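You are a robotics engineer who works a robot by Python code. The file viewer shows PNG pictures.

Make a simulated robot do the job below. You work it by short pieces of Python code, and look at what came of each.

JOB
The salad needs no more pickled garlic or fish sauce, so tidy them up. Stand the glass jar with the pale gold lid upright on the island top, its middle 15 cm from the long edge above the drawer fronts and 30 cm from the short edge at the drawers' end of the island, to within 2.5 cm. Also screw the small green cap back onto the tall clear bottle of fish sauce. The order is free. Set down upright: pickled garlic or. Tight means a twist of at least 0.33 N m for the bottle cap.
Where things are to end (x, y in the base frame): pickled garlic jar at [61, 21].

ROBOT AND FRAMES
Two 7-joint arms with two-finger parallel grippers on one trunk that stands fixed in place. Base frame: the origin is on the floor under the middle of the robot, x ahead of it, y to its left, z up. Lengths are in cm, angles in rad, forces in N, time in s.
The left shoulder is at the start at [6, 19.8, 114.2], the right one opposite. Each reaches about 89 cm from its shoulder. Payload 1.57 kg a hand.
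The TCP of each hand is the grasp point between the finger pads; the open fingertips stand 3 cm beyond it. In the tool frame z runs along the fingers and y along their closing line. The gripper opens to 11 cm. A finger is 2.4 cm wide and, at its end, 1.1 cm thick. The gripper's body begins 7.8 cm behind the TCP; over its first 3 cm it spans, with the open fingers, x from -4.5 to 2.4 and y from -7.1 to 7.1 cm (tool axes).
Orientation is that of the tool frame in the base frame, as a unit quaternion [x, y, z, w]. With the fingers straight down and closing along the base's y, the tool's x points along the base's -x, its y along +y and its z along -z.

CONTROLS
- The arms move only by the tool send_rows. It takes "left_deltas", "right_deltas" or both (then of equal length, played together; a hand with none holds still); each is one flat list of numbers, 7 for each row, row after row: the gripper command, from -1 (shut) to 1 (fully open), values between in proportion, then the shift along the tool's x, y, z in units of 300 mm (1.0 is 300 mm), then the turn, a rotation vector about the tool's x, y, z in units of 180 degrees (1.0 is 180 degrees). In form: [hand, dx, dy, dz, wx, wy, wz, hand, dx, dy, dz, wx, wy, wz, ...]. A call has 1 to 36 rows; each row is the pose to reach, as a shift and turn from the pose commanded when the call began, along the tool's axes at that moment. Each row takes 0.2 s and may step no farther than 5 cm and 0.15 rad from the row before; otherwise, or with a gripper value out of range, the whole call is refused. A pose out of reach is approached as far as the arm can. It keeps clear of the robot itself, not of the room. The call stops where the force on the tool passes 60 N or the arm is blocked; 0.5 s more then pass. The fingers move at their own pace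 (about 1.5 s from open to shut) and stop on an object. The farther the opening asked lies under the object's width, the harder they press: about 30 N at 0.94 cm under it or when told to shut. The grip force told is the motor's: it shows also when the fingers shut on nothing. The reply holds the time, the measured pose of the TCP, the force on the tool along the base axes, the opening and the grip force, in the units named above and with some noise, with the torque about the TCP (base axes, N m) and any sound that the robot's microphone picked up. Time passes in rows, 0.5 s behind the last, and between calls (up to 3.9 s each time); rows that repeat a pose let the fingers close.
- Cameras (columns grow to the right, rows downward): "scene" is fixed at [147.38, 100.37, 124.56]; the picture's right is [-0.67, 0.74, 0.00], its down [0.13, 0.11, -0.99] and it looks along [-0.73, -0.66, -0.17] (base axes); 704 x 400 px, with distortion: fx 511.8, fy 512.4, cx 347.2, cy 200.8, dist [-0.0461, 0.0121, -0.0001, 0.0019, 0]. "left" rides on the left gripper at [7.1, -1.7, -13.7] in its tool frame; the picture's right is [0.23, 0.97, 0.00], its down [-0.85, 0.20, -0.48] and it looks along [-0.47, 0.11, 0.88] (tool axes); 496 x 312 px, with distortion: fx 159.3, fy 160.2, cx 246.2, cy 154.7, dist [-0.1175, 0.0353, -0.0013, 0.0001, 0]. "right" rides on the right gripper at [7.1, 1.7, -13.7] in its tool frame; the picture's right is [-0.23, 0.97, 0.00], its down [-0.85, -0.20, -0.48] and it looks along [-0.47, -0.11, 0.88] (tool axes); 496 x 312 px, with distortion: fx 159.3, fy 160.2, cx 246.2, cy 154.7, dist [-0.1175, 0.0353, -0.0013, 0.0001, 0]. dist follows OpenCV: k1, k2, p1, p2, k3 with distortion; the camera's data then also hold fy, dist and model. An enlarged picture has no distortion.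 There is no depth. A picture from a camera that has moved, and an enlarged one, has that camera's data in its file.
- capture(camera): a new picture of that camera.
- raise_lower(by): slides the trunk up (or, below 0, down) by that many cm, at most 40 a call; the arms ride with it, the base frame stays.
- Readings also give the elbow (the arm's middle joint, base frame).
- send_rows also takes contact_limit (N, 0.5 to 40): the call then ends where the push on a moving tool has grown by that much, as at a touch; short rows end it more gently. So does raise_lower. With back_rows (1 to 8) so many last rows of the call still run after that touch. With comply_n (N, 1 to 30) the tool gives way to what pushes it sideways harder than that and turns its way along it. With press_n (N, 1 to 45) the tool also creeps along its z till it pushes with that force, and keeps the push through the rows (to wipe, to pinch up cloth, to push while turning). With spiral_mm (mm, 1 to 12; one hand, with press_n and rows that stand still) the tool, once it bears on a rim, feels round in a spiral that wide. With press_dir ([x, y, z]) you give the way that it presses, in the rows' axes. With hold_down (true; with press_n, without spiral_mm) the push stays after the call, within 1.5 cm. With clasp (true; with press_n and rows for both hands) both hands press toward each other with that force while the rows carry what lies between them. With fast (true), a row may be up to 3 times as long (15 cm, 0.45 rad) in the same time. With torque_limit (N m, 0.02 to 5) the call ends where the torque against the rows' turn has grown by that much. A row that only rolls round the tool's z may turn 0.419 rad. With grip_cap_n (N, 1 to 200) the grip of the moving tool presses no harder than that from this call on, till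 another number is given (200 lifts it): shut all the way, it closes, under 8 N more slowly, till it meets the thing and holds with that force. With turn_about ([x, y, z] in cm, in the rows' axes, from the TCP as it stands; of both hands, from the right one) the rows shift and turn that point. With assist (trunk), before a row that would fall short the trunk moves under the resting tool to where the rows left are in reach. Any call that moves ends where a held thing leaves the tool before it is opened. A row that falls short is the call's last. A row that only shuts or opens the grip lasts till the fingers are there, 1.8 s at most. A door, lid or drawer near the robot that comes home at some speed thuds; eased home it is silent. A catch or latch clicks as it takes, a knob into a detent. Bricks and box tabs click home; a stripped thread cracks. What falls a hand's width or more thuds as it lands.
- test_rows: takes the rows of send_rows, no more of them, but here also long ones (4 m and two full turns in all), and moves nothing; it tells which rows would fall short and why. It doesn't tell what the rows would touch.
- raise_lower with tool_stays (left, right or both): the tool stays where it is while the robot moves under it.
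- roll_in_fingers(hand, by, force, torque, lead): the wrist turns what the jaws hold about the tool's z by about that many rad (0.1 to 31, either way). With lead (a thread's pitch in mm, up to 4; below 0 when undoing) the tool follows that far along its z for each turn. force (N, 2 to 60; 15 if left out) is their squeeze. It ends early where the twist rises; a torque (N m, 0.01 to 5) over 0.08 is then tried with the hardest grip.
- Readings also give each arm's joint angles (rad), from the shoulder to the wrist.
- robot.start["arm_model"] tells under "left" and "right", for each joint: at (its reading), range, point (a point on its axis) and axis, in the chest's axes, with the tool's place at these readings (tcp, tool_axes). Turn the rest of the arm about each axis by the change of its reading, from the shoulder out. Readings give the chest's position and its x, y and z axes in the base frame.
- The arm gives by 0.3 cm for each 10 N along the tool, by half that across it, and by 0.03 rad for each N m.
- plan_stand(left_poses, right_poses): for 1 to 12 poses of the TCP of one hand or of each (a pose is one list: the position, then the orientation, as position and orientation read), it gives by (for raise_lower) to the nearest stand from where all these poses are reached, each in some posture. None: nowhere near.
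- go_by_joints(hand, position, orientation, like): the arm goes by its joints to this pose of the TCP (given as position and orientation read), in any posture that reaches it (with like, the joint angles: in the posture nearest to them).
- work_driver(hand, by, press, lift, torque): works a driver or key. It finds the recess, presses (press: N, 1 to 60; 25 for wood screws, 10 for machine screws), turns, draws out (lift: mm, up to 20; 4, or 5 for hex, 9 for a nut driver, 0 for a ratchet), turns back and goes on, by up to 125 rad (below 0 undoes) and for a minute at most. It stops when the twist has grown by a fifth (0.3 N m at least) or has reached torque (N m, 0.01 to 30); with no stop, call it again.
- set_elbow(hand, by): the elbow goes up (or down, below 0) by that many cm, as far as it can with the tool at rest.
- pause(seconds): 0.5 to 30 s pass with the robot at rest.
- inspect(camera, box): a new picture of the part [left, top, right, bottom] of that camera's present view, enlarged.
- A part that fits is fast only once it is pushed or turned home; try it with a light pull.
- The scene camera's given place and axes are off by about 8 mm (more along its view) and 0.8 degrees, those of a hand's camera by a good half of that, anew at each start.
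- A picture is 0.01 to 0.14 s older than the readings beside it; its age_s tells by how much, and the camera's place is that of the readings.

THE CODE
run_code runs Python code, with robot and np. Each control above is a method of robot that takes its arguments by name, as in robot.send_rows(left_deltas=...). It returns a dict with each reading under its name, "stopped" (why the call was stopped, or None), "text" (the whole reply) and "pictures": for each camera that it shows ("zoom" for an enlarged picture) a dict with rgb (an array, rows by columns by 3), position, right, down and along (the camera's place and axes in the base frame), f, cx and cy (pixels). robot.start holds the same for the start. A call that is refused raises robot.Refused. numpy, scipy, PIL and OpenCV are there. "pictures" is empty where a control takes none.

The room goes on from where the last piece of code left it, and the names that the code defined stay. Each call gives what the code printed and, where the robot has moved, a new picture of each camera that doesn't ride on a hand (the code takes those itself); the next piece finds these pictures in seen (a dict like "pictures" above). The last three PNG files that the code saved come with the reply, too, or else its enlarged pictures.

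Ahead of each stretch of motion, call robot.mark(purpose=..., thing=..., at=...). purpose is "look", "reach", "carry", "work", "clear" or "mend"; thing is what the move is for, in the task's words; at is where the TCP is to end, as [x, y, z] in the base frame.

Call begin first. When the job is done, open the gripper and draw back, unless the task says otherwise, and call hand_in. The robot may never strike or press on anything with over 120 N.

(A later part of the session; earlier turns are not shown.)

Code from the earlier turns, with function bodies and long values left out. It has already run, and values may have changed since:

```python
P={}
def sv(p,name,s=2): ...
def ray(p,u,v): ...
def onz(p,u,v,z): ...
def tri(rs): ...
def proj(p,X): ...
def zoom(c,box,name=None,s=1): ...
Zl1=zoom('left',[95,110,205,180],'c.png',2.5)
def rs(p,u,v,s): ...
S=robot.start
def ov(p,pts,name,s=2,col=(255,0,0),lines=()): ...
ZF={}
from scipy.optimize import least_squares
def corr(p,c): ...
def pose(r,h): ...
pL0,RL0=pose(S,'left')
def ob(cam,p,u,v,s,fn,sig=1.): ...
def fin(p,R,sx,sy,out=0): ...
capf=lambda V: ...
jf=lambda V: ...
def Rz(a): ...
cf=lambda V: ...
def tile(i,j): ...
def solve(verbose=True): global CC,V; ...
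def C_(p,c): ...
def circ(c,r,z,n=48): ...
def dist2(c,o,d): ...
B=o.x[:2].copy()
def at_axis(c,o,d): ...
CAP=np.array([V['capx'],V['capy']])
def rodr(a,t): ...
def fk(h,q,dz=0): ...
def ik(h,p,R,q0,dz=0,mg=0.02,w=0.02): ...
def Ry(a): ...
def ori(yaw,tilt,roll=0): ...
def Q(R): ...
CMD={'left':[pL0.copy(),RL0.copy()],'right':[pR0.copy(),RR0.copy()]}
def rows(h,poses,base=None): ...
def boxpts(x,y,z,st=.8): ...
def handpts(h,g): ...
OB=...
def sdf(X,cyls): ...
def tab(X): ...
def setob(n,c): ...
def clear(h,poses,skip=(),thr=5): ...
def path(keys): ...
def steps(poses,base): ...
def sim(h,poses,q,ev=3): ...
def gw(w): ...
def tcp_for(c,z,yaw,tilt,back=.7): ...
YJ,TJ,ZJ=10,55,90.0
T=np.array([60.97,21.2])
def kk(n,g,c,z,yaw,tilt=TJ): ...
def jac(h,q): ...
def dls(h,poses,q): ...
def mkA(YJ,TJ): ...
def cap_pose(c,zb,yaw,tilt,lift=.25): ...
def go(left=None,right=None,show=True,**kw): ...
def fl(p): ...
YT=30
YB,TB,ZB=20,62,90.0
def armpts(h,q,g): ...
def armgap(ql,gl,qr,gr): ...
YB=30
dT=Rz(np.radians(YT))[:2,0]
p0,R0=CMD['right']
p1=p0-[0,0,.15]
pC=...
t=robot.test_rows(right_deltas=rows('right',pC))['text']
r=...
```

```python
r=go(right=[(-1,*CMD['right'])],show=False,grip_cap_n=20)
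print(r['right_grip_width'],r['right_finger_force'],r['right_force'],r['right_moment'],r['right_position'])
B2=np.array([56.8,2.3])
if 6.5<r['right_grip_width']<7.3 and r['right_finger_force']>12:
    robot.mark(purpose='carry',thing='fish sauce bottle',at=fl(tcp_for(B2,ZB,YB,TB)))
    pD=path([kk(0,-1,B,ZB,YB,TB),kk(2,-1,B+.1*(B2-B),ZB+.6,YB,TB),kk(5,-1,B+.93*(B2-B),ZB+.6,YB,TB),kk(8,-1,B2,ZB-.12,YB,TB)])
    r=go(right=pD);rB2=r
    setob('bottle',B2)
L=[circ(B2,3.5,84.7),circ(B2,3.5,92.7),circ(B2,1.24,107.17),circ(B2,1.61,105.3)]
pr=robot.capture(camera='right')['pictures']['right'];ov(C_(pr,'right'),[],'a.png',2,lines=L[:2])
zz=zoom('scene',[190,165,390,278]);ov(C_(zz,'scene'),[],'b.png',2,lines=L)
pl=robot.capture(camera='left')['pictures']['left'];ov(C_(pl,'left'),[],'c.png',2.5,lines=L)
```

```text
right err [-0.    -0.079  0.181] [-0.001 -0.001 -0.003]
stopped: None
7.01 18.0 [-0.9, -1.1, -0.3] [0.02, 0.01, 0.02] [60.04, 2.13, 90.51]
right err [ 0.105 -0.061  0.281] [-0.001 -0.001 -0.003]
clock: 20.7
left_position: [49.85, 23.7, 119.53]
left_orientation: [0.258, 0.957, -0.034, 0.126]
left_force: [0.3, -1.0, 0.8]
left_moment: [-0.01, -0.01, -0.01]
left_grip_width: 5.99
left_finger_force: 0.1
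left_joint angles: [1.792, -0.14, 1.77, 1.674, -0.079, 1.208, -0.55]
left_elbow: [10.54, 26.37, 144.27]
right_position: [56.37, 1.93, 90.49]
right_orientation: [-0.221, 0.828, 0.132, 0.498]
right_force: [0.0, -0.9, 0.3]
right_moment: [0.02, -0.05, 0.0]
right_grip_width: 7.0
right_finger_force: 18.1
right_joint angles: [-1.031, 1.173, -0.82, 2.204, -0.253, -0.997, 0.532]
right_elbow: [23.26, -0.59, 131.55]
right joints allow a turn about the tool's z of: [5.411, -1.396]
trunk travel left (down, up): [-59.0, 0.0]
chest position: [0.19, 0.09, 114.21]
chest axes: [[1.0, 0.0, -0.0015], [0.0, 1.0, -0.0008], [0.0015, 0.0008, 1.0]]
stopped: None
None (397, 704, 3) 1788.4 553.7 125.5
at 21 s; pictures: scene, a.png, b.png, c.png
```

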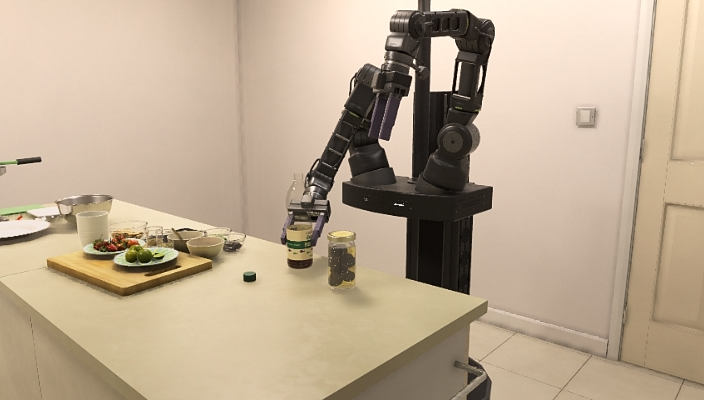

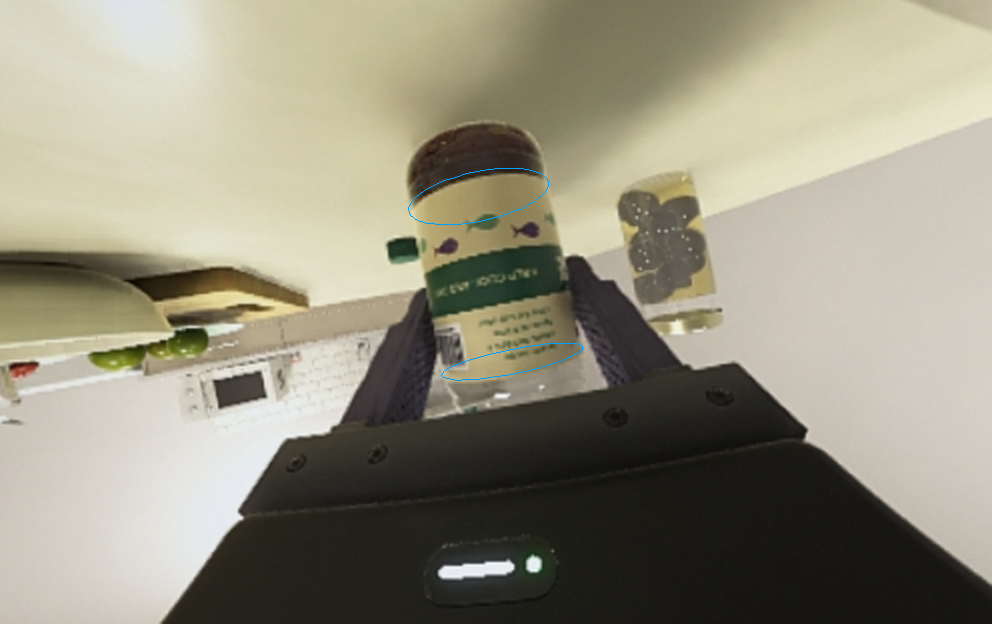

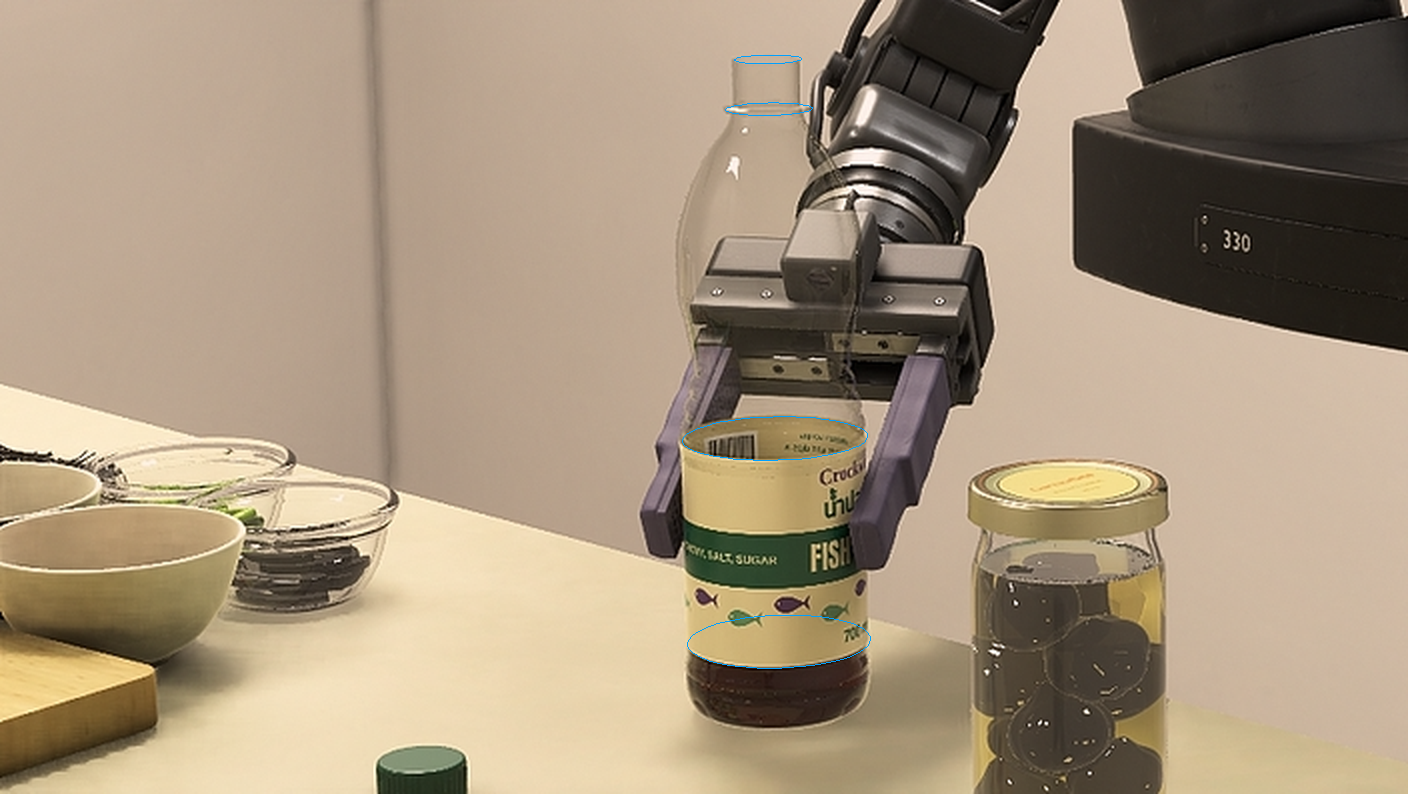

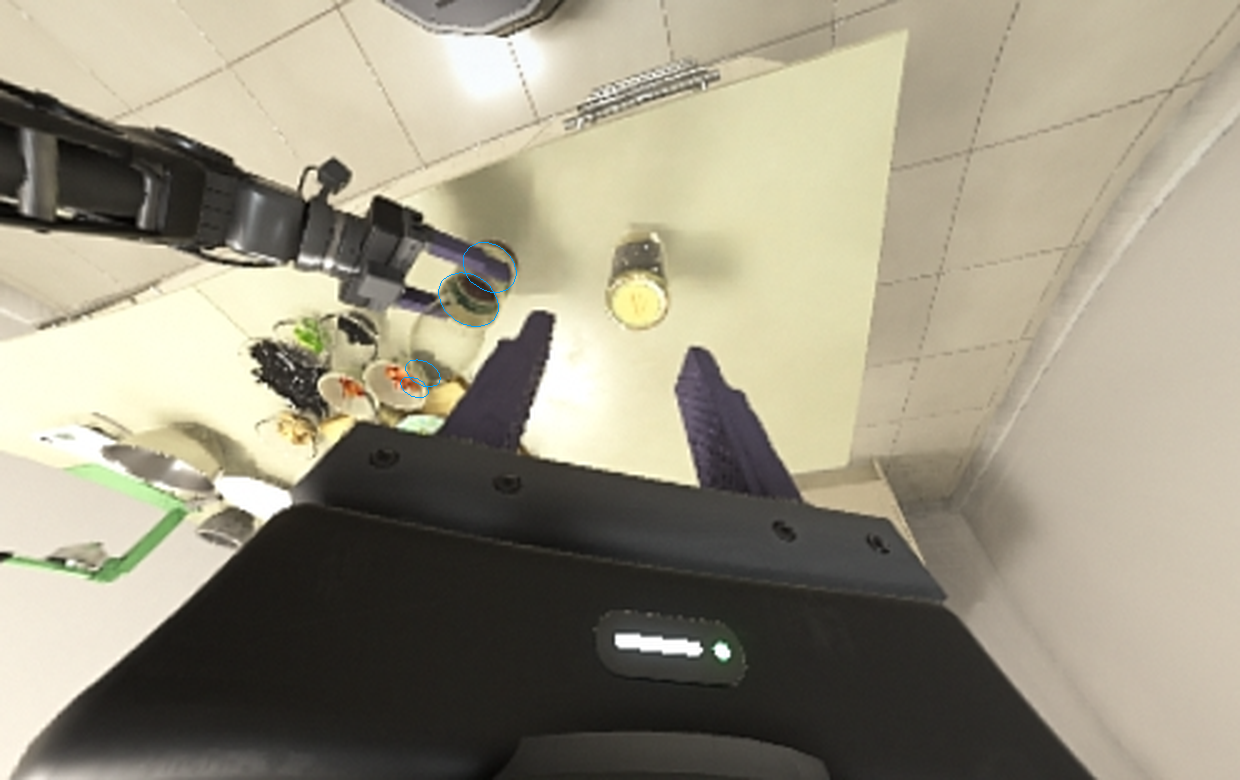

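```python
Zl10=zoom('left',[128,122,211,174]);ov(C_(Zl10,'left'),[],'a.png',2.5,lines=L[2:]);sv(Zl10,'b.png',2.5)
qL=np.array(rB2['left_joint angles']);qb=np.array(rB2['right_joint angles'])
YC,TC=-52,20
H=np.array([68.,11.5,106.]);RC=ori(YC,TC)
for seed in ([-.1,.8,0.1,1.2,-.2,1.,-.6],[.1,.8,0.3,1.2,-.3,1.,-.6]):
    qh,e,a=ik('left',H,RC,np.array(seed));print(qh,e,fk('left',qh)[2][3])
    qs=[qL+(qh-qL)*t for t in np.linspace(0,1,11)]
    print([fl(fk('left',q)[0]) for q in qs]);print([armgap(q,0.1,qb,.3) for q in qs]);clear('left',[(.1,*fk('left',q)[:2]) for q in qs],thr=12)
gC,_=cap_pose(CAP,82,YC,TC);print(gC)
pE=path([(0,gw(6),*H,YC,TC,0),(6,gw(6),*(gC+[-.6,1.5,9]),YC,TC,0),(11,gw(5.4),*gC,YC,TC,0)])
clear('left',pE,thr=7);qe=dls('left',pE,qh)
print(qe[-1],[round(sdf(np.linspace(*fk('left',q)[2][4:6],20),OB['bottle']).min()-4.2,1) for q in qe],[armgap(q,0.1,qb,.3) for q in qe])
```

```text
None (312, 496, 3) 871.0 689.7 193.7
[-0.048  0.78   0.12   1.086 -0.203  1.083 -0.742] 4.751939159488759e-06 [ 30.129  24.806 132.956]
[[49.7, 23.6, 119.7], [51.1, 24.7, 123.0], [52.6, 25.8, 125.0], [54.5, 26.7, 125.5], [56.7, 26.9, 124.6], [59.1, 26.2, 122.5], [61.5, 24.5, 119.5], [63.8, 22.0, 116.0], [65.6, 18.8, 112.4], [67.0, 15.3, 108.9], [68.0, 11.5, 106.0]]
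[19.2, 20.4, 21.3, 21.8, 22.0, 22.0, 21.6, 20.8, 19.6, 17.7, 14.8]
left clearances {('jar', 'fing'): (11.72, 10), ('bottle', 'fing'): (6.87, 10), ('bottle', 'body'): (9.56, 10)}
[ 0.05   0.795  0.301  1.087 -0.351  1.101 -0.671] 5.239449838733266e-06 [ 30.39   26.352 132.111]
[[49.7, 23.6, 119.7], [51.1, 24.7, 123.0], [52.6, 25.8, 125.1], [54.4, 26.7, 125.7], [56.5, 26.9, 125.0], [58.9, 26.3, 123.1], [61.4, 24.8, 120.3], [63.7, 22.3, 116.9], [65.6, 19.1, 113.1], [67.0, 15.4, 109.4], [68.0, 11.5, 106.0]]
[19.2, 20.5, 21.3, 21.9, 22.1, 22.1, 21.8, 21.2, 20.2, 18.5, 14.8]
left clearances {('bottle', 'fing'): (6.87, 10), ('jar', 'fing'): (11.72, 10), ('bottle', 'body'): (9.56, 10)}
[72.594  1.503 85.48 ]
left clearances {('bottle', 'fing'): (5.46, 5), ('bottle', 'body'): (3.47, 7), ('bottle', 'cam'): (4.44, 10), ('bottle', 'wr'): (5.41, 10), ('table', 'fing'): (0.25, 10), ('bottle', 'wj'): (5.19, 10), ('jar', 'cam'): (5.79, 10)}
[-0.056  1.367  0.243  0.702 -0.415  0.907 -0.633] [np.float64(20.9), np.float64(18.9), np.float64(16.6), np.float64(14.2), np.float64(11.9), np.float64(10.1), np.float64(8.5), np.float64(6.9), np.float64(5.5), np.float64(4.6), np.float64(4.3)] [14.1, 13.1, 11.4, 9.9, 9.0, 8.6, 8.0, 7.5, 7.2, 6.4, 6.1]
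at 21 s; pictures: a.png, b.png
```

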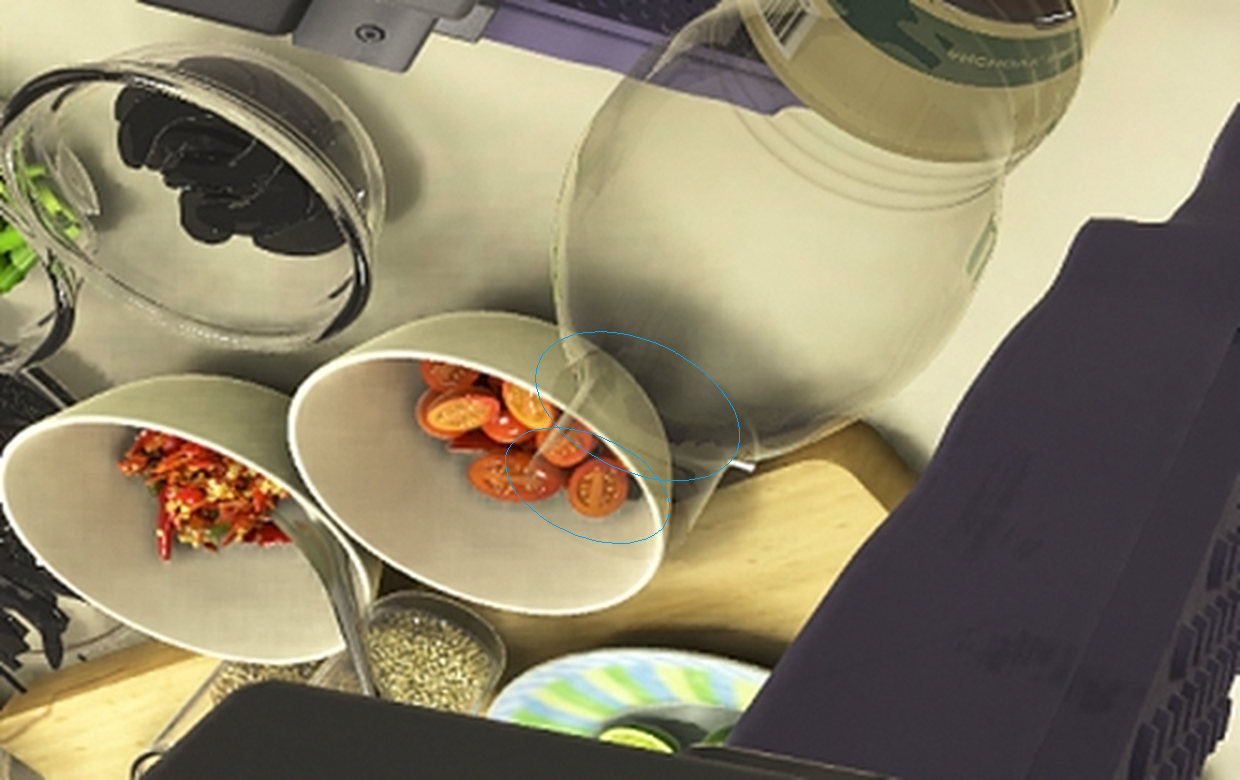

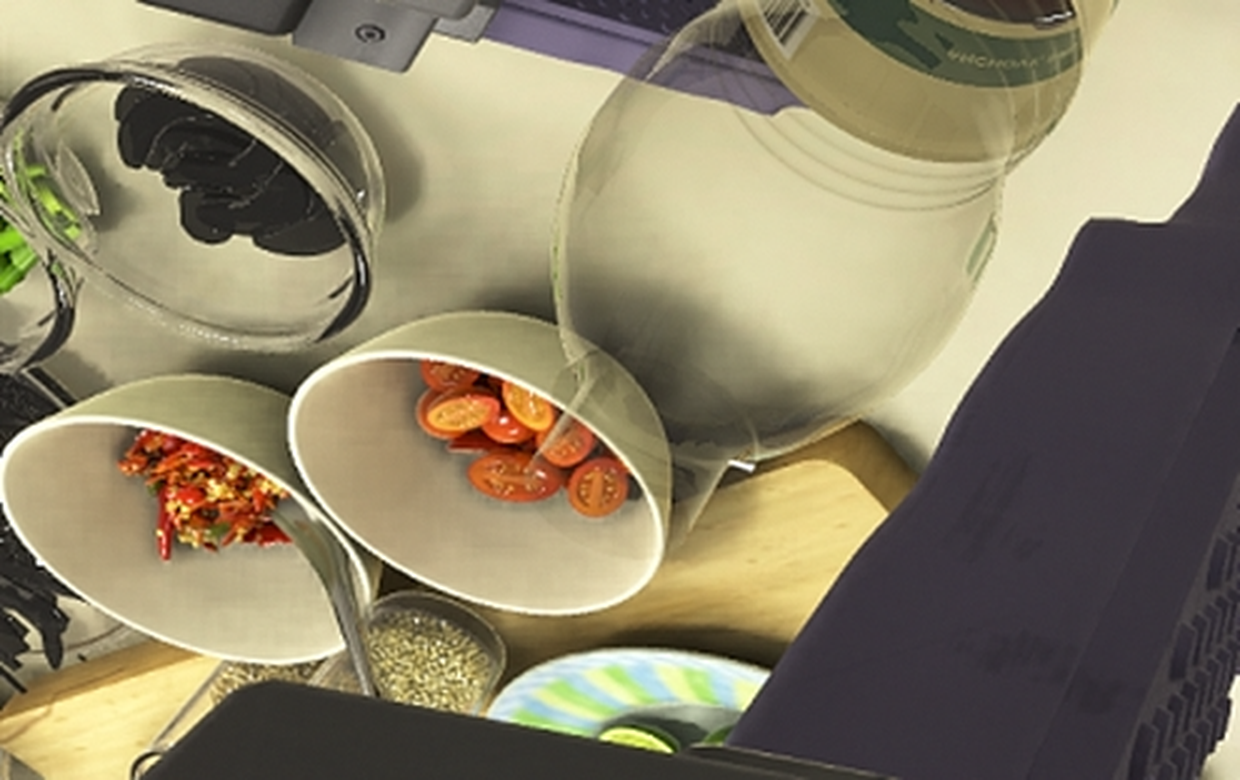

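```python
robot.mark(purpose='reach',thing='small green cap',at=fl(gC))
r=robot.go_by_joints(hand='left',position=[float(x) for x in H],orientation=Q(RC),like=[float(x) for x in qh]);print(r['text']);rH=r
CMD['left']=[H.copy(),RC.copy()]
L=[circ(B2,3.5,84.7),circ(B2,3.5,92.7),circ(B2,1.24,107.17),circ(B2,1.61,105.3),circ(CAP,1.6,82),circ(CAP,1.6,83.78),circ(T,3.3,94.8)]
pl=robot.capture(camera='left')['pictures']['left'];ov(C_(pl,'left'),[],'c.png',2.5,lines=L)
def zat(c,X,w,name=None,s=2,lines=(),pts=()):
    p=C_(robot.capture(camera=c)['pictures'][c],c);u,v=proj(p,X);H_,W_=p['rgb'].shape[:2];h=w*H_/W_
    u=np.clip(u,w/2,W_-w/2);v=np.clip(v,h/2,H_-h/2)
    z=zoom(c,[u-w/2,v-h/2,u+w/2,v+h/2]);ov(C_(z,c),pts,name,s,lines=lines);return z
Zl11=zat('left',[*CAP,83],83,'a.png',2,L)
def fpts(r,h):
    p,R=pose(r,h);w=r[h+'_grip_width']/2+.1
    return [p+R@np.array([sx*1.18,sy*w,2.96]) for sx in(-1,1) for sy in(-1,1)]
Zs11=zat('scene',[63,7,105],117,'b.png',2,L,fpts(r,'left'))
```

```text
clock: 24.9
left_position: [68.07, 11.56, 105.91]
left_orientation: [0.429, 0.886, -0.078, 0.157]
left_force: [-0.4, 1.1, -0.2]
left_moment: [0.01, 0.02, 0.01]
left_grip_width: 5.99
left_finger_force: 0.0
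left_joint angles: [0.04, 0.784, 0.286, 1.1, -0.337, 1.094, -0.668]
left_elbow: [30.16, 26.65, 132.3]
right_position: [56.38, 1.76, 90.67]
right_orientation: [-0.221, 0.828, 0.132, 0.498]
right_force: [-0.2, -0.3, 3.2]
right_moment: [0.01, -0.05, 0.02]
right_grip_width: 7.0
right_finger_force: 17.6
right_joint angles: [-1.035, 1.169, -0.822, 2.21, -0.255, -0.997, 0.531]
right_elbow: [23.07, -0.67, 131.6]
trunk travel left (down, up): [-59.0, 0.0]
chest position: [0.14, 0.05, 114.14]
chest axes: [[1.0, 0.0, -0.0019], [0.0, 1.0, -0.0007], [0.0019, 0.0007, 1.0]]
None (312, 496, 3) 902.3 323.2 405.8
None (397, 704, 3) 3067.0 674.9 287.3
at 25 s; pictures: scene, c.png, a.png, b.png
```

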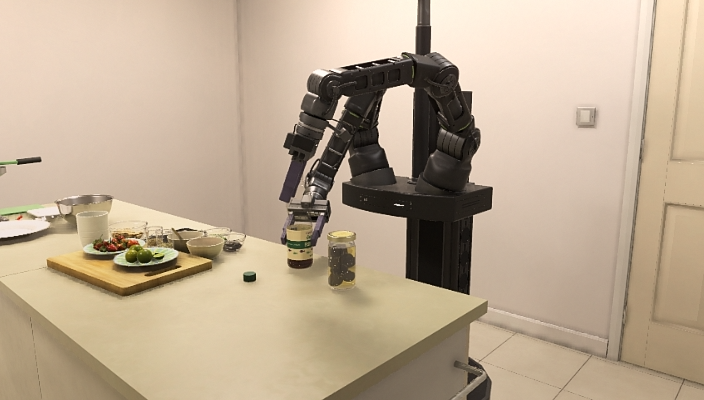

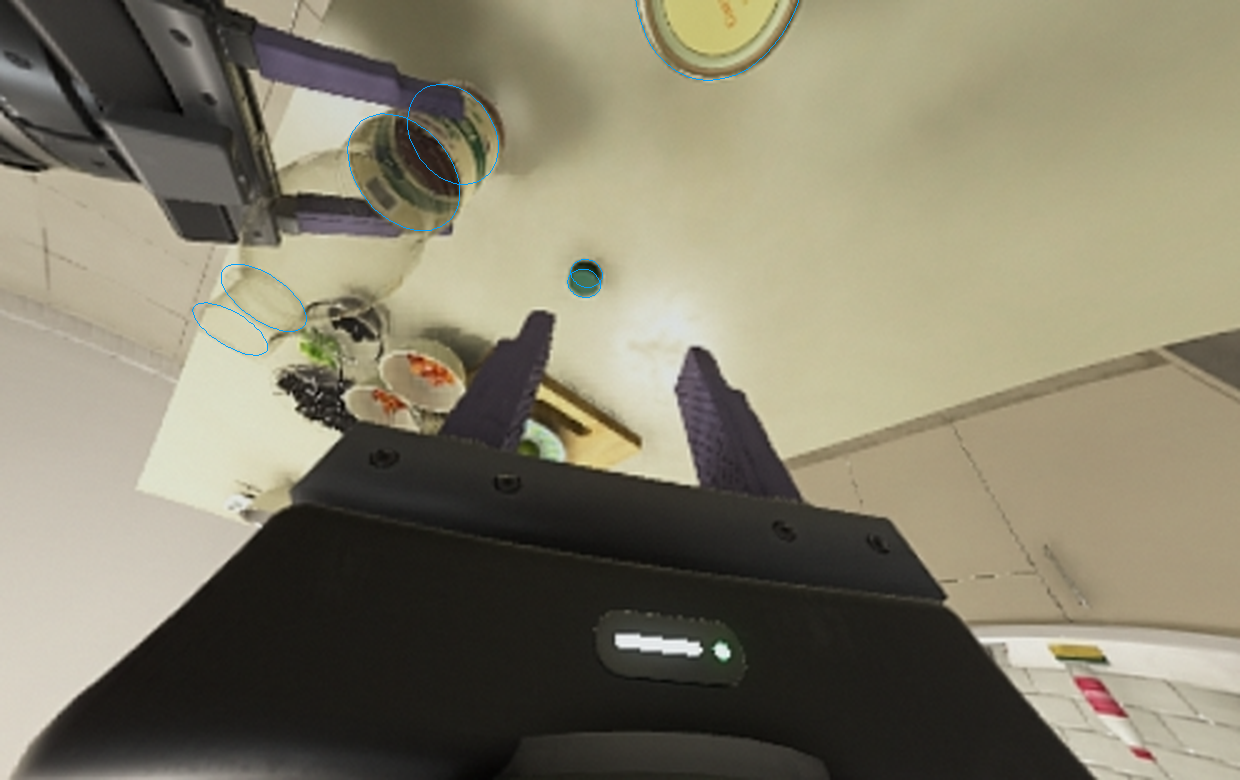

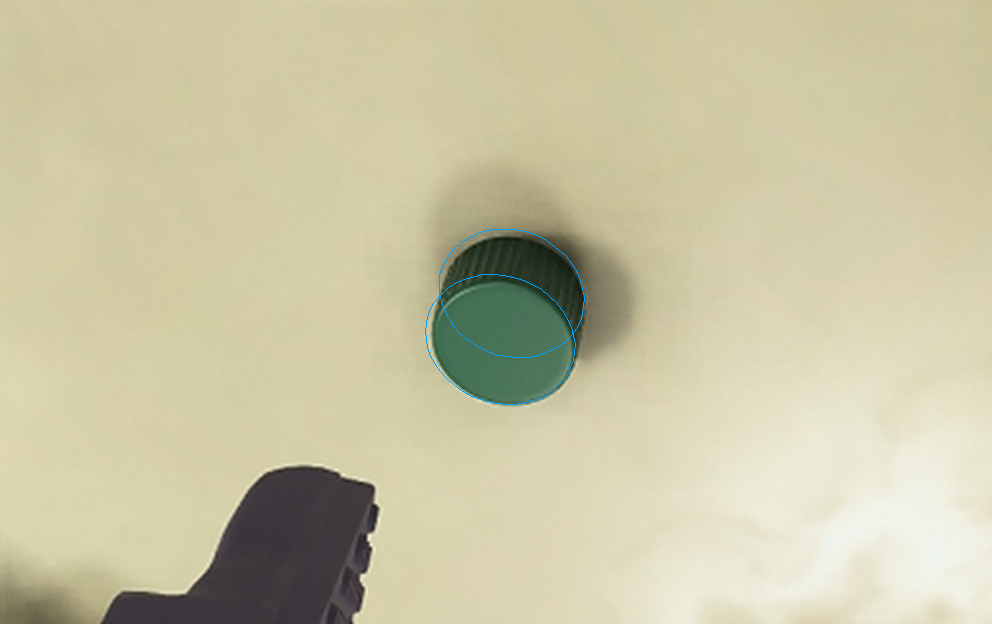

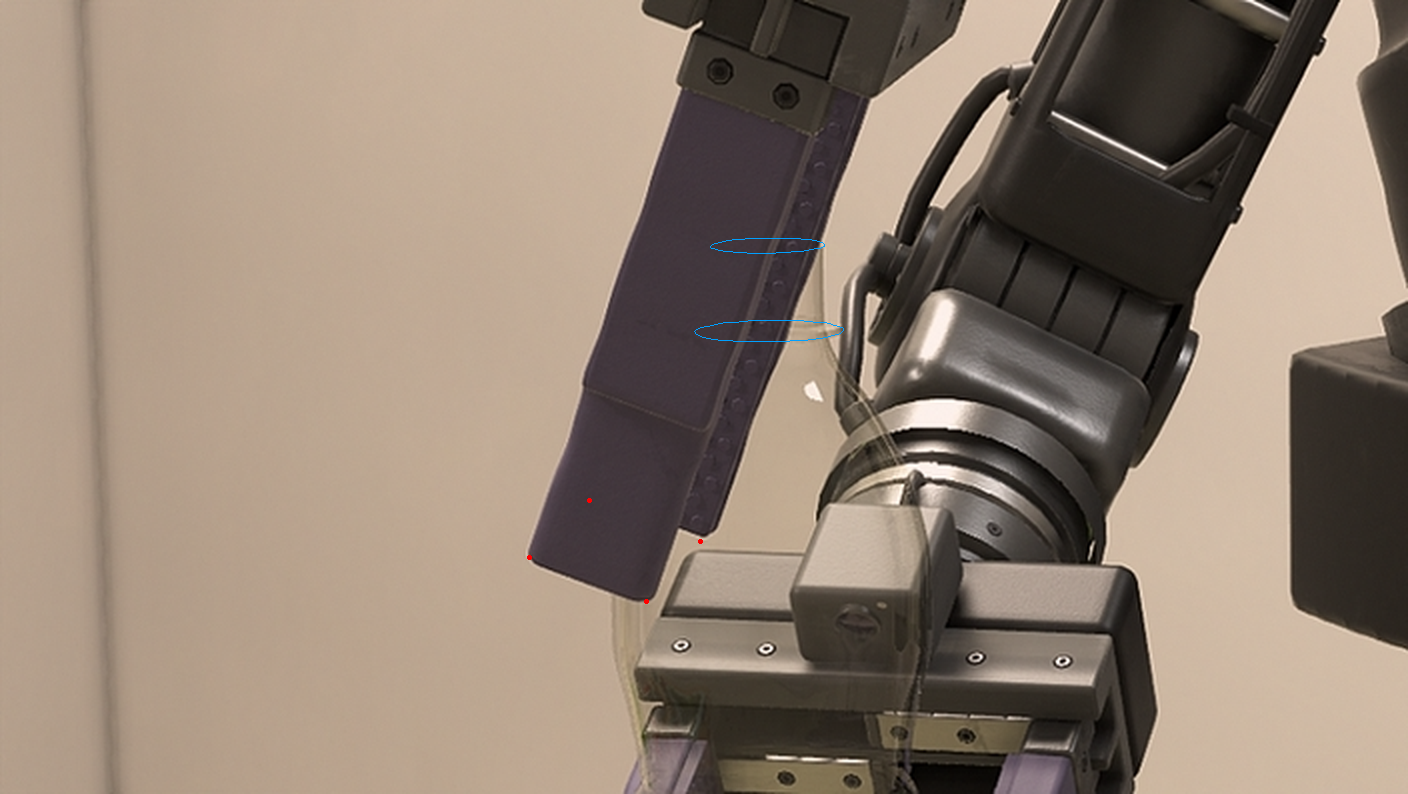

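```python
Zl12=zat('left',[*B2,106],83,'a.png',2.5,L[2:4])
pE=path([(0,gw(6),*H,YC,TC,0),(6,gw(6),*(gC+[-.4,1.7,8]),YC,TC,0),(12,gw(5.4),*(gC+[.05,-.03,0]),YC,TC,0)])
steps(pE,CMD['left']);clear('left',pE)
t=robot.test_rows(left_deltas=rows('left',pE))['text'];print(t)
if 'every row' in t:
    r=go(left=pE);rE=r
    Zl13=zat('left',[*CAP,83],110,'b.png',2,L[4:6],fpts(r,'left'))
    Zs13=zat('scene',[70,1,86],117,'c.png',2,L[4:6],fpts(r,'left'))
```

```text
None (312, 496, 3) 804.2 1042.6 324.3
rows 12 max step 3.28 0.0
left clearances {('bottle', 'body'): (3.6, 7), ('table', 'fing'): (0.25, 11), ('bottle', 'cam'): (4.45, 11)}
every row is in reach
left err [-0.044 -0.243  0.26 ] [ 0.     0.004 -0.001]
clock: 27.6
left_position: [72.6, 1.23, 85.74]
left_orientation: [0.432, 0.885, -0.077, 0.154]
left_force: [0.8, -0.5, 0.1]
left_moment: [-0.01, -0.02, 0.03]
left_grip_width: 5.45
left_finger_force: 0.0
left_joint angles: [-0.073, 1.353, 0.216, 0.717, -0.389, 0.904, -0.627]
left_elbow: [36.58, 17.93, 118.17]
right_position: [56.37, 1.74, 90.67]
right_orientation: [-0.222, 0.828, 0.133, 0.498]
right_force: [-1.4, -0.1, 3.1]
right_moment: [-0.02, 0.0, -0.01]
right_grip_width: 7.0
right_finger_force: 17.3
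right_joint angles: [-1.035, 1.169, -0.822, 2.21, -0.255, -0.998, 0.531]
right_elbow: [23.07, -0.67, 131.6]
left joints allow a turn about the tool's z of: [2.443, -3.84]
trunk travel left (down, up): [-59.0, 0.0]
chest position: [0.16, 0.01, 114.14]
chest axes: [[1.0, 0.0, -0.0021], [0.0, 1.0, -0.0004], [0.0021, 0.0004, 1.0]]
stopped: None
None (312, 496, 3) 700.5 239.5 228.7
None (397, 704, 3) 3052.3 884.2 -168.2
at 28 s; pictures: scene, a.png, b.png, c.png
```

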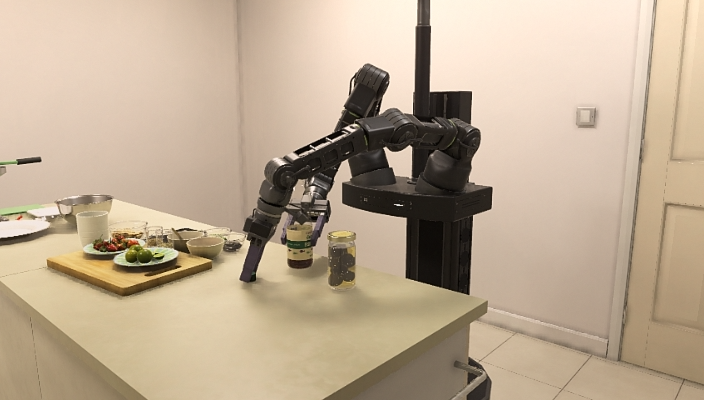

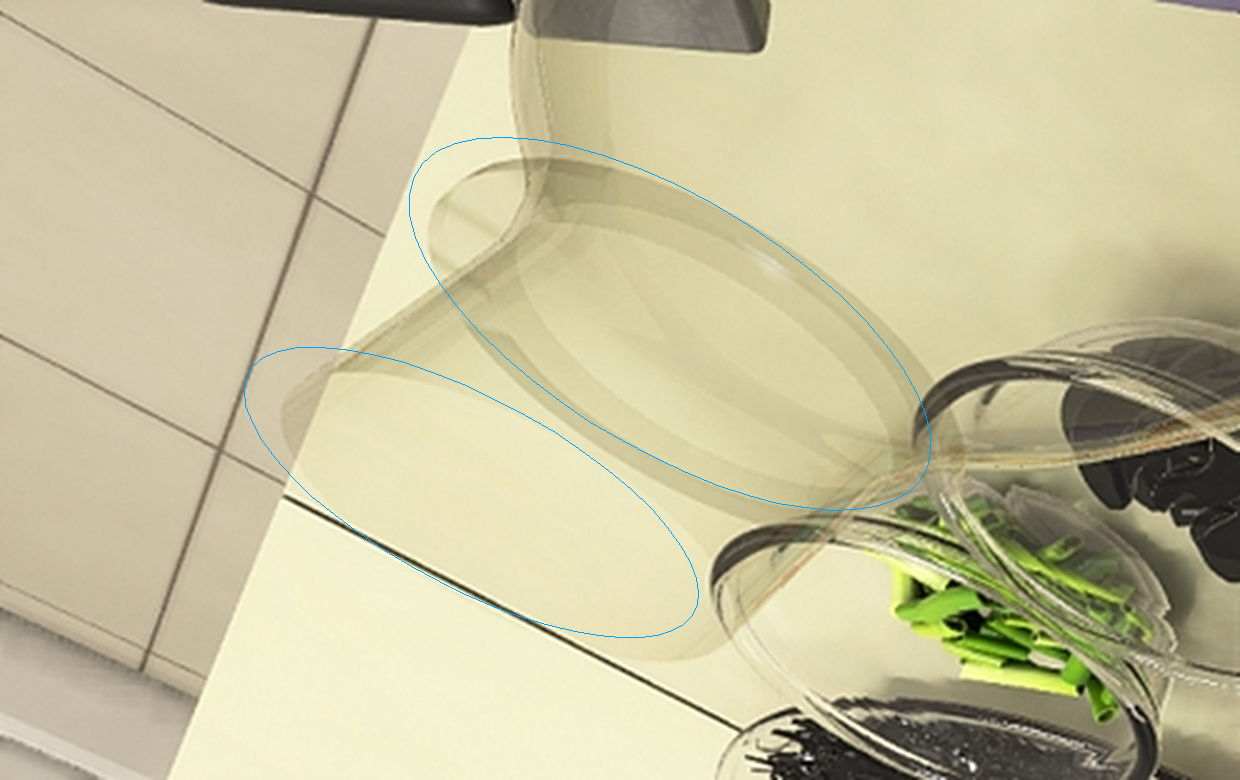

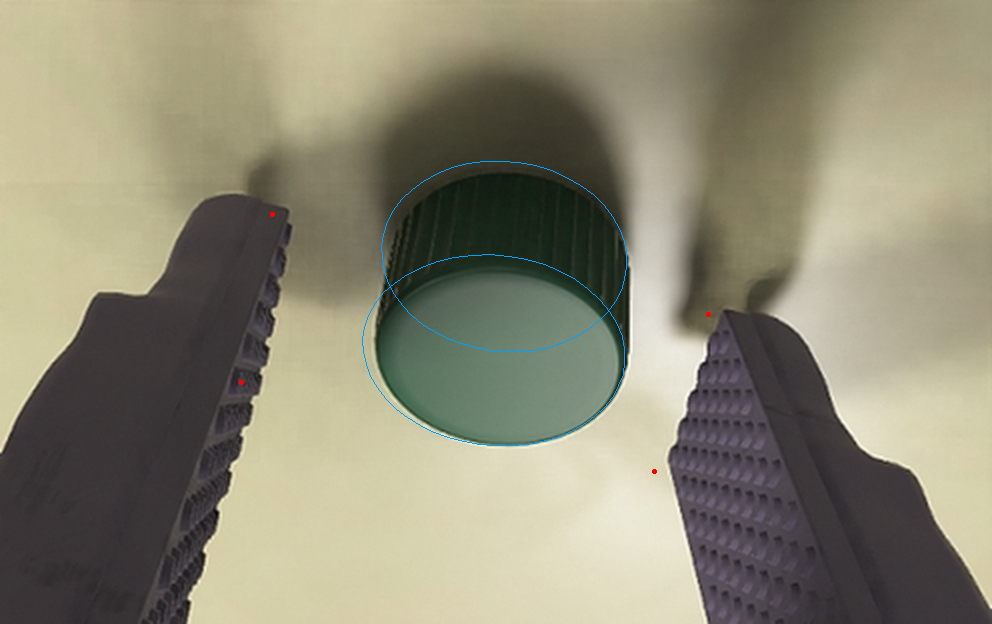

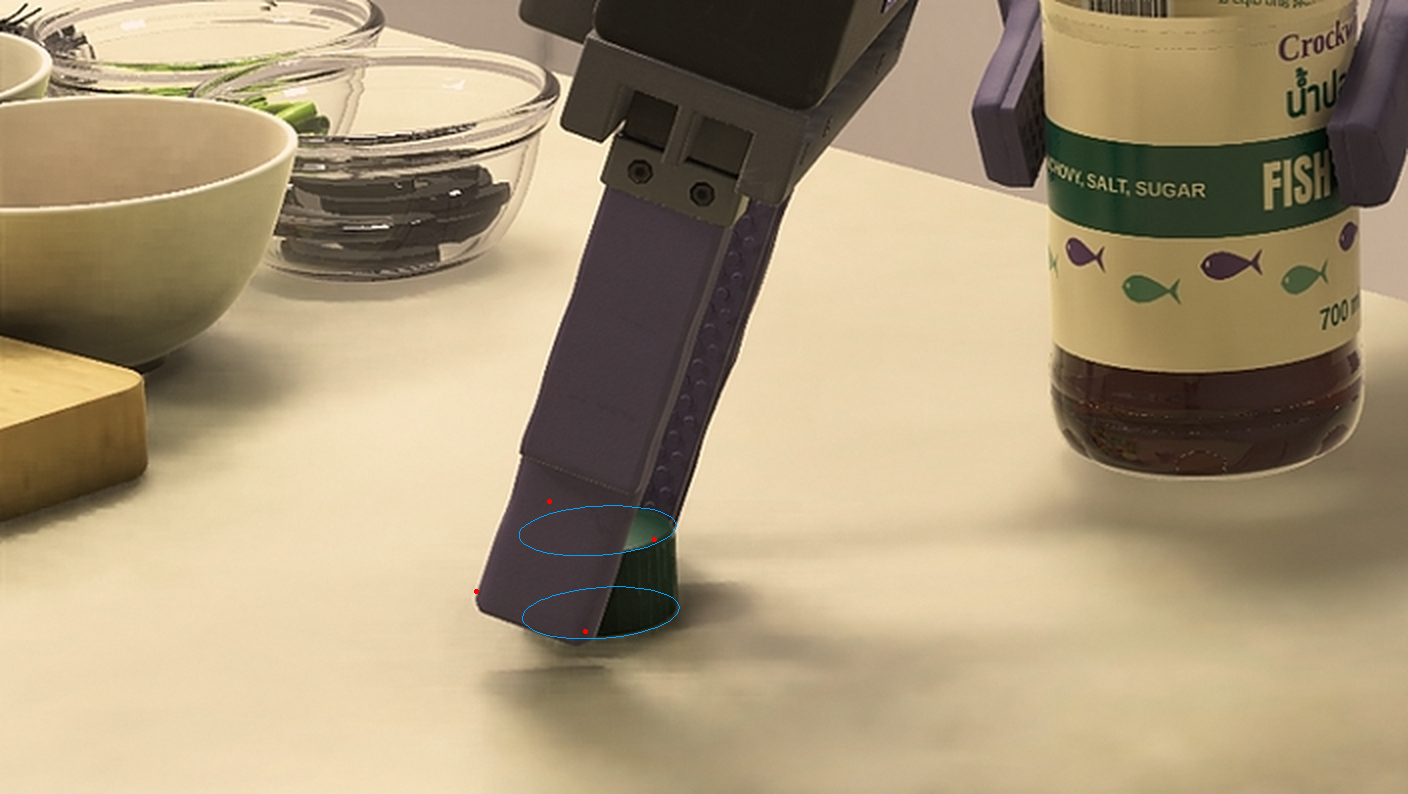

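```python
p0,R0=CMD['left'];p1=p0-[0,0,.12]
r=go(left=[(gw(4.2),p1,R0),(-1,p1,R0)],show=False,grip_cap_n=25);rG=r
print(r['left_grip_width'],r['left_finger_force'],r['left_force'],r['left_position'],r['left_orientation'])
c=robot.capture(camera='left');print(c.keys())
pl=c['pictures']['left'];p,R=pose(r,'left')
print(R.T@(pl['position']-p),R.T@pl['right'],R.T@pl['down'],R.T@pl['along'])
print(RL0.T@(P['left']['position']-pL0),RL0.T@P['left']['right'],RL0.T@P['left']['down'],RL0.T@P['left']['along'])
for zz,rr in((Zl13,rE),(Zl11,rH),(Zl12,rH),(Zl10,rB2),(Zl1,S),(ZF['left',1],S)):
    p,R=pose(rr,'left');print(R.T@(zz['position']-p),R.T@zz['right'],R.T@zz['down'])
Zl14=zoom('left',[205,110,288,162],'a.png',2.5)
Zs14=zat('scene',[70,1,86],117,'c.png',2,L[4:6],fpts(r,'left'))
```

```text
left err [-0.014 -0.123  0.17 ] [0.001 0.007 0.003]
stopped: None
3.02 23.1 [-0.2, -0.3, 0.6] [72.63, 1.35, 85.53] [0.43, 0.886, -0.077, 0.153]
dict_keys(['stopped', 'text', 'taken', 'pictures'])
[  7.27   -1.632 -13.743] [0.227 0.974 0.001] [-0.854  0.199 -0.481] [-0.469  0.109  0.877]
[  7.218  -1.768 -13.752] [ 0.227  0.974 -0.002] [-0.855  0.198 -0.48 ] [-0.467  0.111  0.877]
[  7.311  -1.585 -13.709] [ 0.228  0.974 -0.002] [-0.855  0.2   -0.479]
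[  7.195  -1.703 -13.924] [ 0.226  0.974 -0.001] [-0.856  0.198 -0.478]
[  7.195  -1.703 -13.924] [ 0.226  0.974 -0.001] [-0.856  0.198 -0.478]
[  7.142  -1.426 -13.716] [0.229 0.974 0.   ] [-0.855  0.201 -0.478]
[  7.218  -1.768 -13.752] [ 0.227  0.974 -0.002] [-0.855  0.198 -0.48 ]
[  7.218  -1.768 -13.752] [ 0.227  0.974 -0.002] [-0.855  0.198 -0.48 ]
a.png (312, 496, 3) 936.5 246.3 267.3
None (397, 704, 3) 3052.3 884.2 -168.2
at 29 s; pictures: scene, a.png, c.png
```

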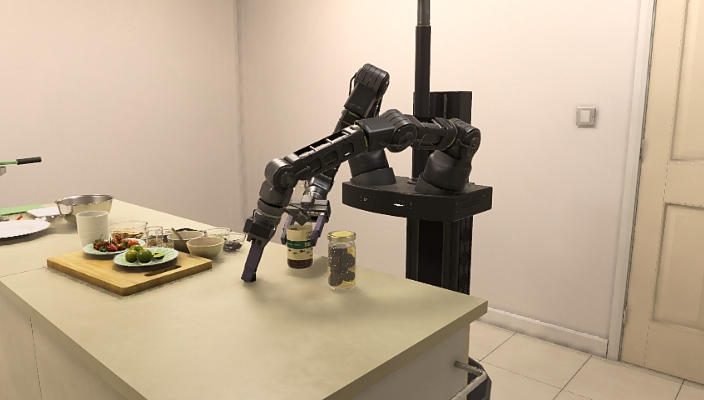

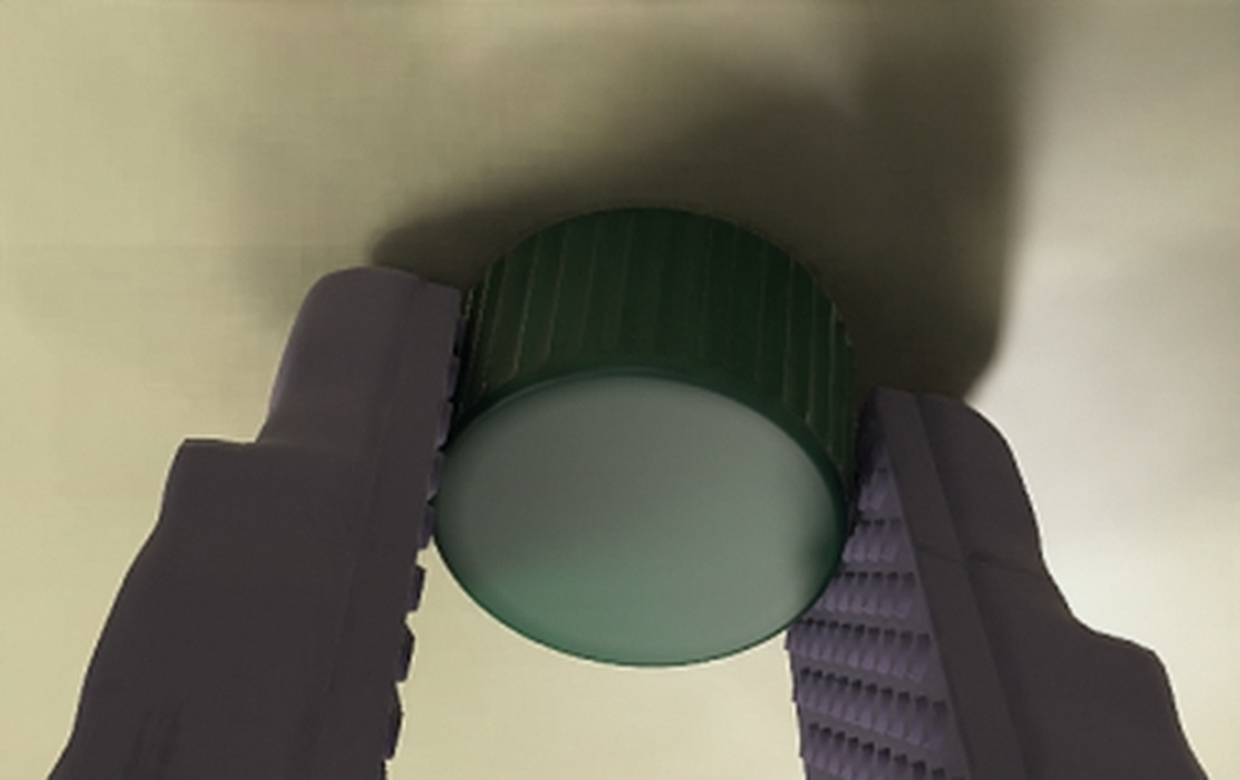

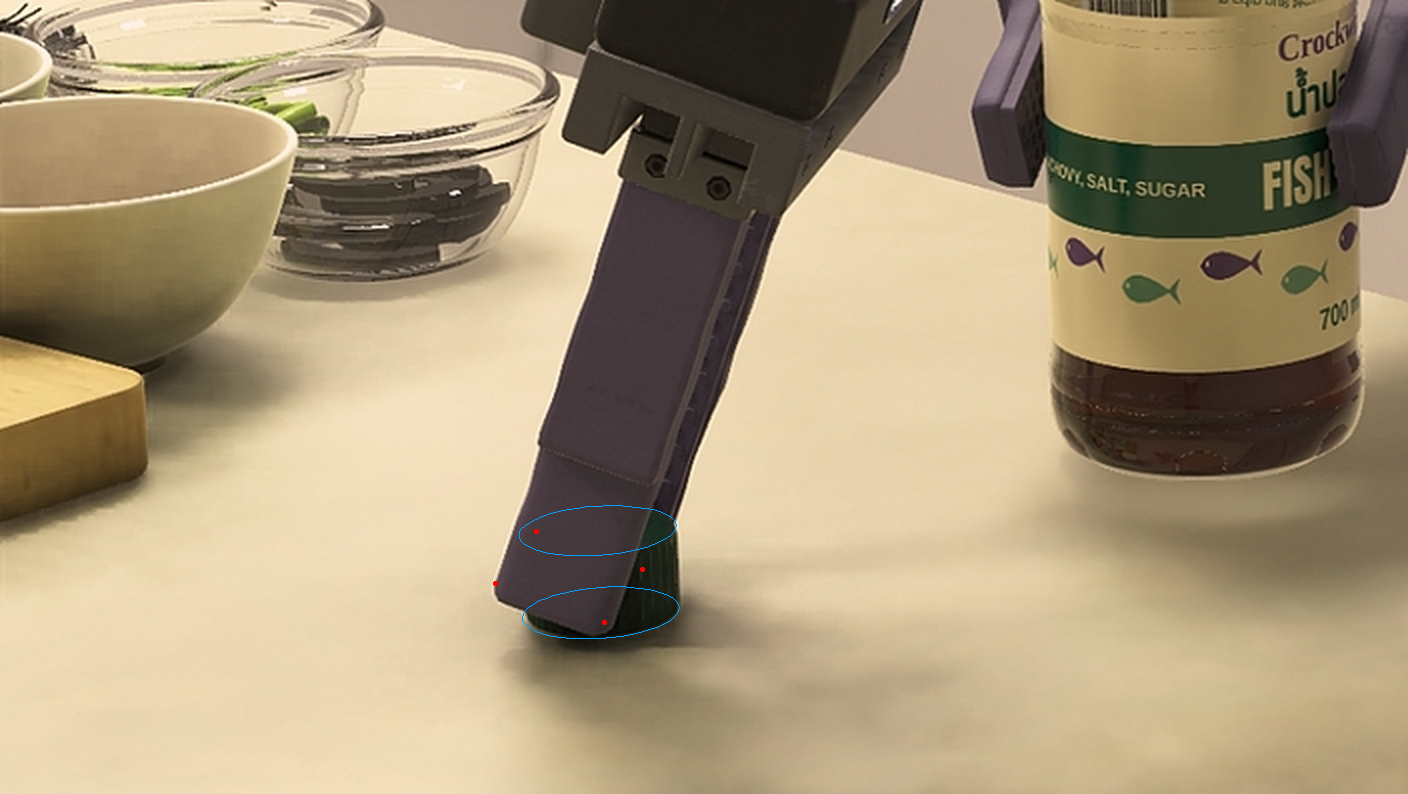

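```python
c0=C_(P['left'],'left')
TCAM=dict(position=RL0.T@(c0['position']-pL0),right=RL0.T@c0['right'],down=RL0.T@c0['down'],along=RL0.T@c0['along'])
def tcam(z,p=np.zeros(3),R=np.eye(3)):
    q=dict(z);q['position']=p+R@TCAM['position']
    for k in('right','down','along'): q[k]=R@TCAM[k]
    return q
def circ3(c,n,r,N=72):
    n=n/np.linalg.norm(n);a=np.cross(n,[0,1,0]);a/=np.linalg.norm(a);b=np.cross(n,a)
    return [c+r*(np.cos(t)*a+np.sin(t)*b) for t in np.linspace(0,2*np.pi,N+1)]
def cres(cam,uv,s,c,n,r):
    out=[]
    for u,v in uv:
        o,d=rs(cam,u,v,s);X=o+d*((c-o)@n)/(d@n);out.append(np.linalg.norm(X-c)-r)
    return out
pG,RG=pose(rG,'left');nC=RG.T@np.array([0,0,-1.])   # cap axis (down) in the tool frame
t14=tcam(Zl14)
top=[(434,510),(470,592),(560,650),(650,667),(740,650),(810,603)]
bot=[(500,265),(560,224),(645,207),(730,222),(800,263),(840,312)]
def f(x): return cres(t14,top,2.5,x[:3]-1.70*nC,nC,x[3])+cres(t14,bot,2.5,x[:3],nC,x[3])+[(x[3]-1.57)*1.]
o=least_squares(f,[.7,0,3.4,1.57]);print(o.x,o.fun,nC);cB=o.x[:3].copy()
print('cap bottom in base',pG+RG@cB,'expected in tool',RG.T@(np.array([*CAP,82])-pG))
ov(t14,[],'a.png',2.5,lines=[circ3(cB,nC,o.x[3]),circ3(cB-1.7*nC,nC,o.x[3])])
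# neck
for nm,cam in(('pic',C_(Zl12,'left')),('tcp',tcam(Zl12,*pose(rH,'left'))),('cmd',tcam(Zl12,H,RC))):
    o2=least_squares(lambda x:cres(cam,[(282,425),(360,371),(670,660),(730,625),(300,480)],2.5,np.array([*x,107.17]),np.array([0,0,1.]),1.24),B2);print(nm,o2.x,o2.fun)
N=np.array([56.92,2.28])
def at_neck(zb,yaw,tilt=TC):
    R=ori(yaw,tilt);return np.array([*N,zb])-R@cB
qE=np.array(rG['left_joint angles']);qb=np.array(rG['right_joint angles'])
for Y0 in (0,20,40):
    p0=CMD['left'][0]
    pF=path([(0,-1,*p0,YC,TC,0),(4,-1,*(p0+[-.4,1.5,9]),YC,TC,0),(9,-1,67.5,5.5,108.5,YC+(Y0-YC)*.35,TC,0),(14,-1,*(at_neck(109.4,Y0)+[2,.9,0]),YC+(Y0-YC)*.85,TC,0),(18,-1,*at_neck(107.9,Y0),Y0,TC,0)])
    steps(pF,CMD['left']);clear('left',[(gw(3.1),p,R) for g,p,R in pF],skip=('table',))
    pT=[(-1,at_neck(106,y),ori(y,TC)) for y in np.linspace(Y0,-100,15)]
    qq=dls('left',pF+pT,qE);print(Y0,qq[17],qq[-1],[armgap(q,-.4,qb,.3) for q in qq[::3]])
    print(robot.test_rows(left_deltas=rows('left',pF+pT))['text'])
```

```text
[0.687 0.03  3.523 1.549] [-0.03  -0.002  0.02   0.033 -0.009 -0.047 -0.019  0.003  0.017  0.011
  0.     0.003 -0.021] [0.338 0.005 0.941]
cap bottom in base [72.975  0.931 81.981] expected in tool [0.857 0.082 3.442]
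pic [56.99   2.203] [-0.017  0.034  0.012  0.033  0.042]
tcp [57.05   2.438] [-0.034  0.01  -0.006  0.002  0.028]
cmd [56.923  2.358] [-0.03   0.013 -0.003  0.006  0.028]
rows 18 max step 3.49 0.105
left clearances {('bottle', 'body'): (3.63, 1), ('bottle', 'cam'): (4.58, 0), ('bottle', 'fing'): (0.82, 17)}
0 [-0.532  0.464 -0.036  1.611 -0.548  0.979  0.73 ] [ 0.002  0.695  0.433  1.262 -0.267  1.301 -1.307] [6.6, 10.1, 13.1, 13.1, 11.3, 7.9, 6.9, 8.6, 8.5, 8.6, 8.8]
every row is in reach
rows 18 max step 3.49 0.145
left clearances {('bottle', 'body'): (3.63, 1), ('bottle', 'cam'): (4.58, 0), ('bottle', 'fing'): (0.82, 17)}
20 [-0.658  0.539 -0.148  1.532 -0.562  1.081  1.095] [-0.012  0.69   0.409  1.262 -0.251  1.299 -1.316] [6.6, 10.1, 12.9, 12.3, 10.7, 8.7, 7.5, 7.2, 8.5, 8.5, 8.7]
every row is in reach
rows 18 max step 3.49 0.185
left clearances {('bottle', 'body'): (3.63, 1), ('bottle', 'cam'): (4.58, 0), ('bottle', 'fing'): (0.82, 17)}
40 [-0.741  0.643 -0.245  1.406 -0.519  1.212  1.401] [-0.025  0.687  0.387  1.262 -0.237  1.297 -1.325] [6.6, 10.1, 12.7, 11.5, 8.8, 6.7, 5.6, 6.9, 8.6, 8.5, 8.7]
every row is in reach
at 29 s; pictures: scene, a.png
```

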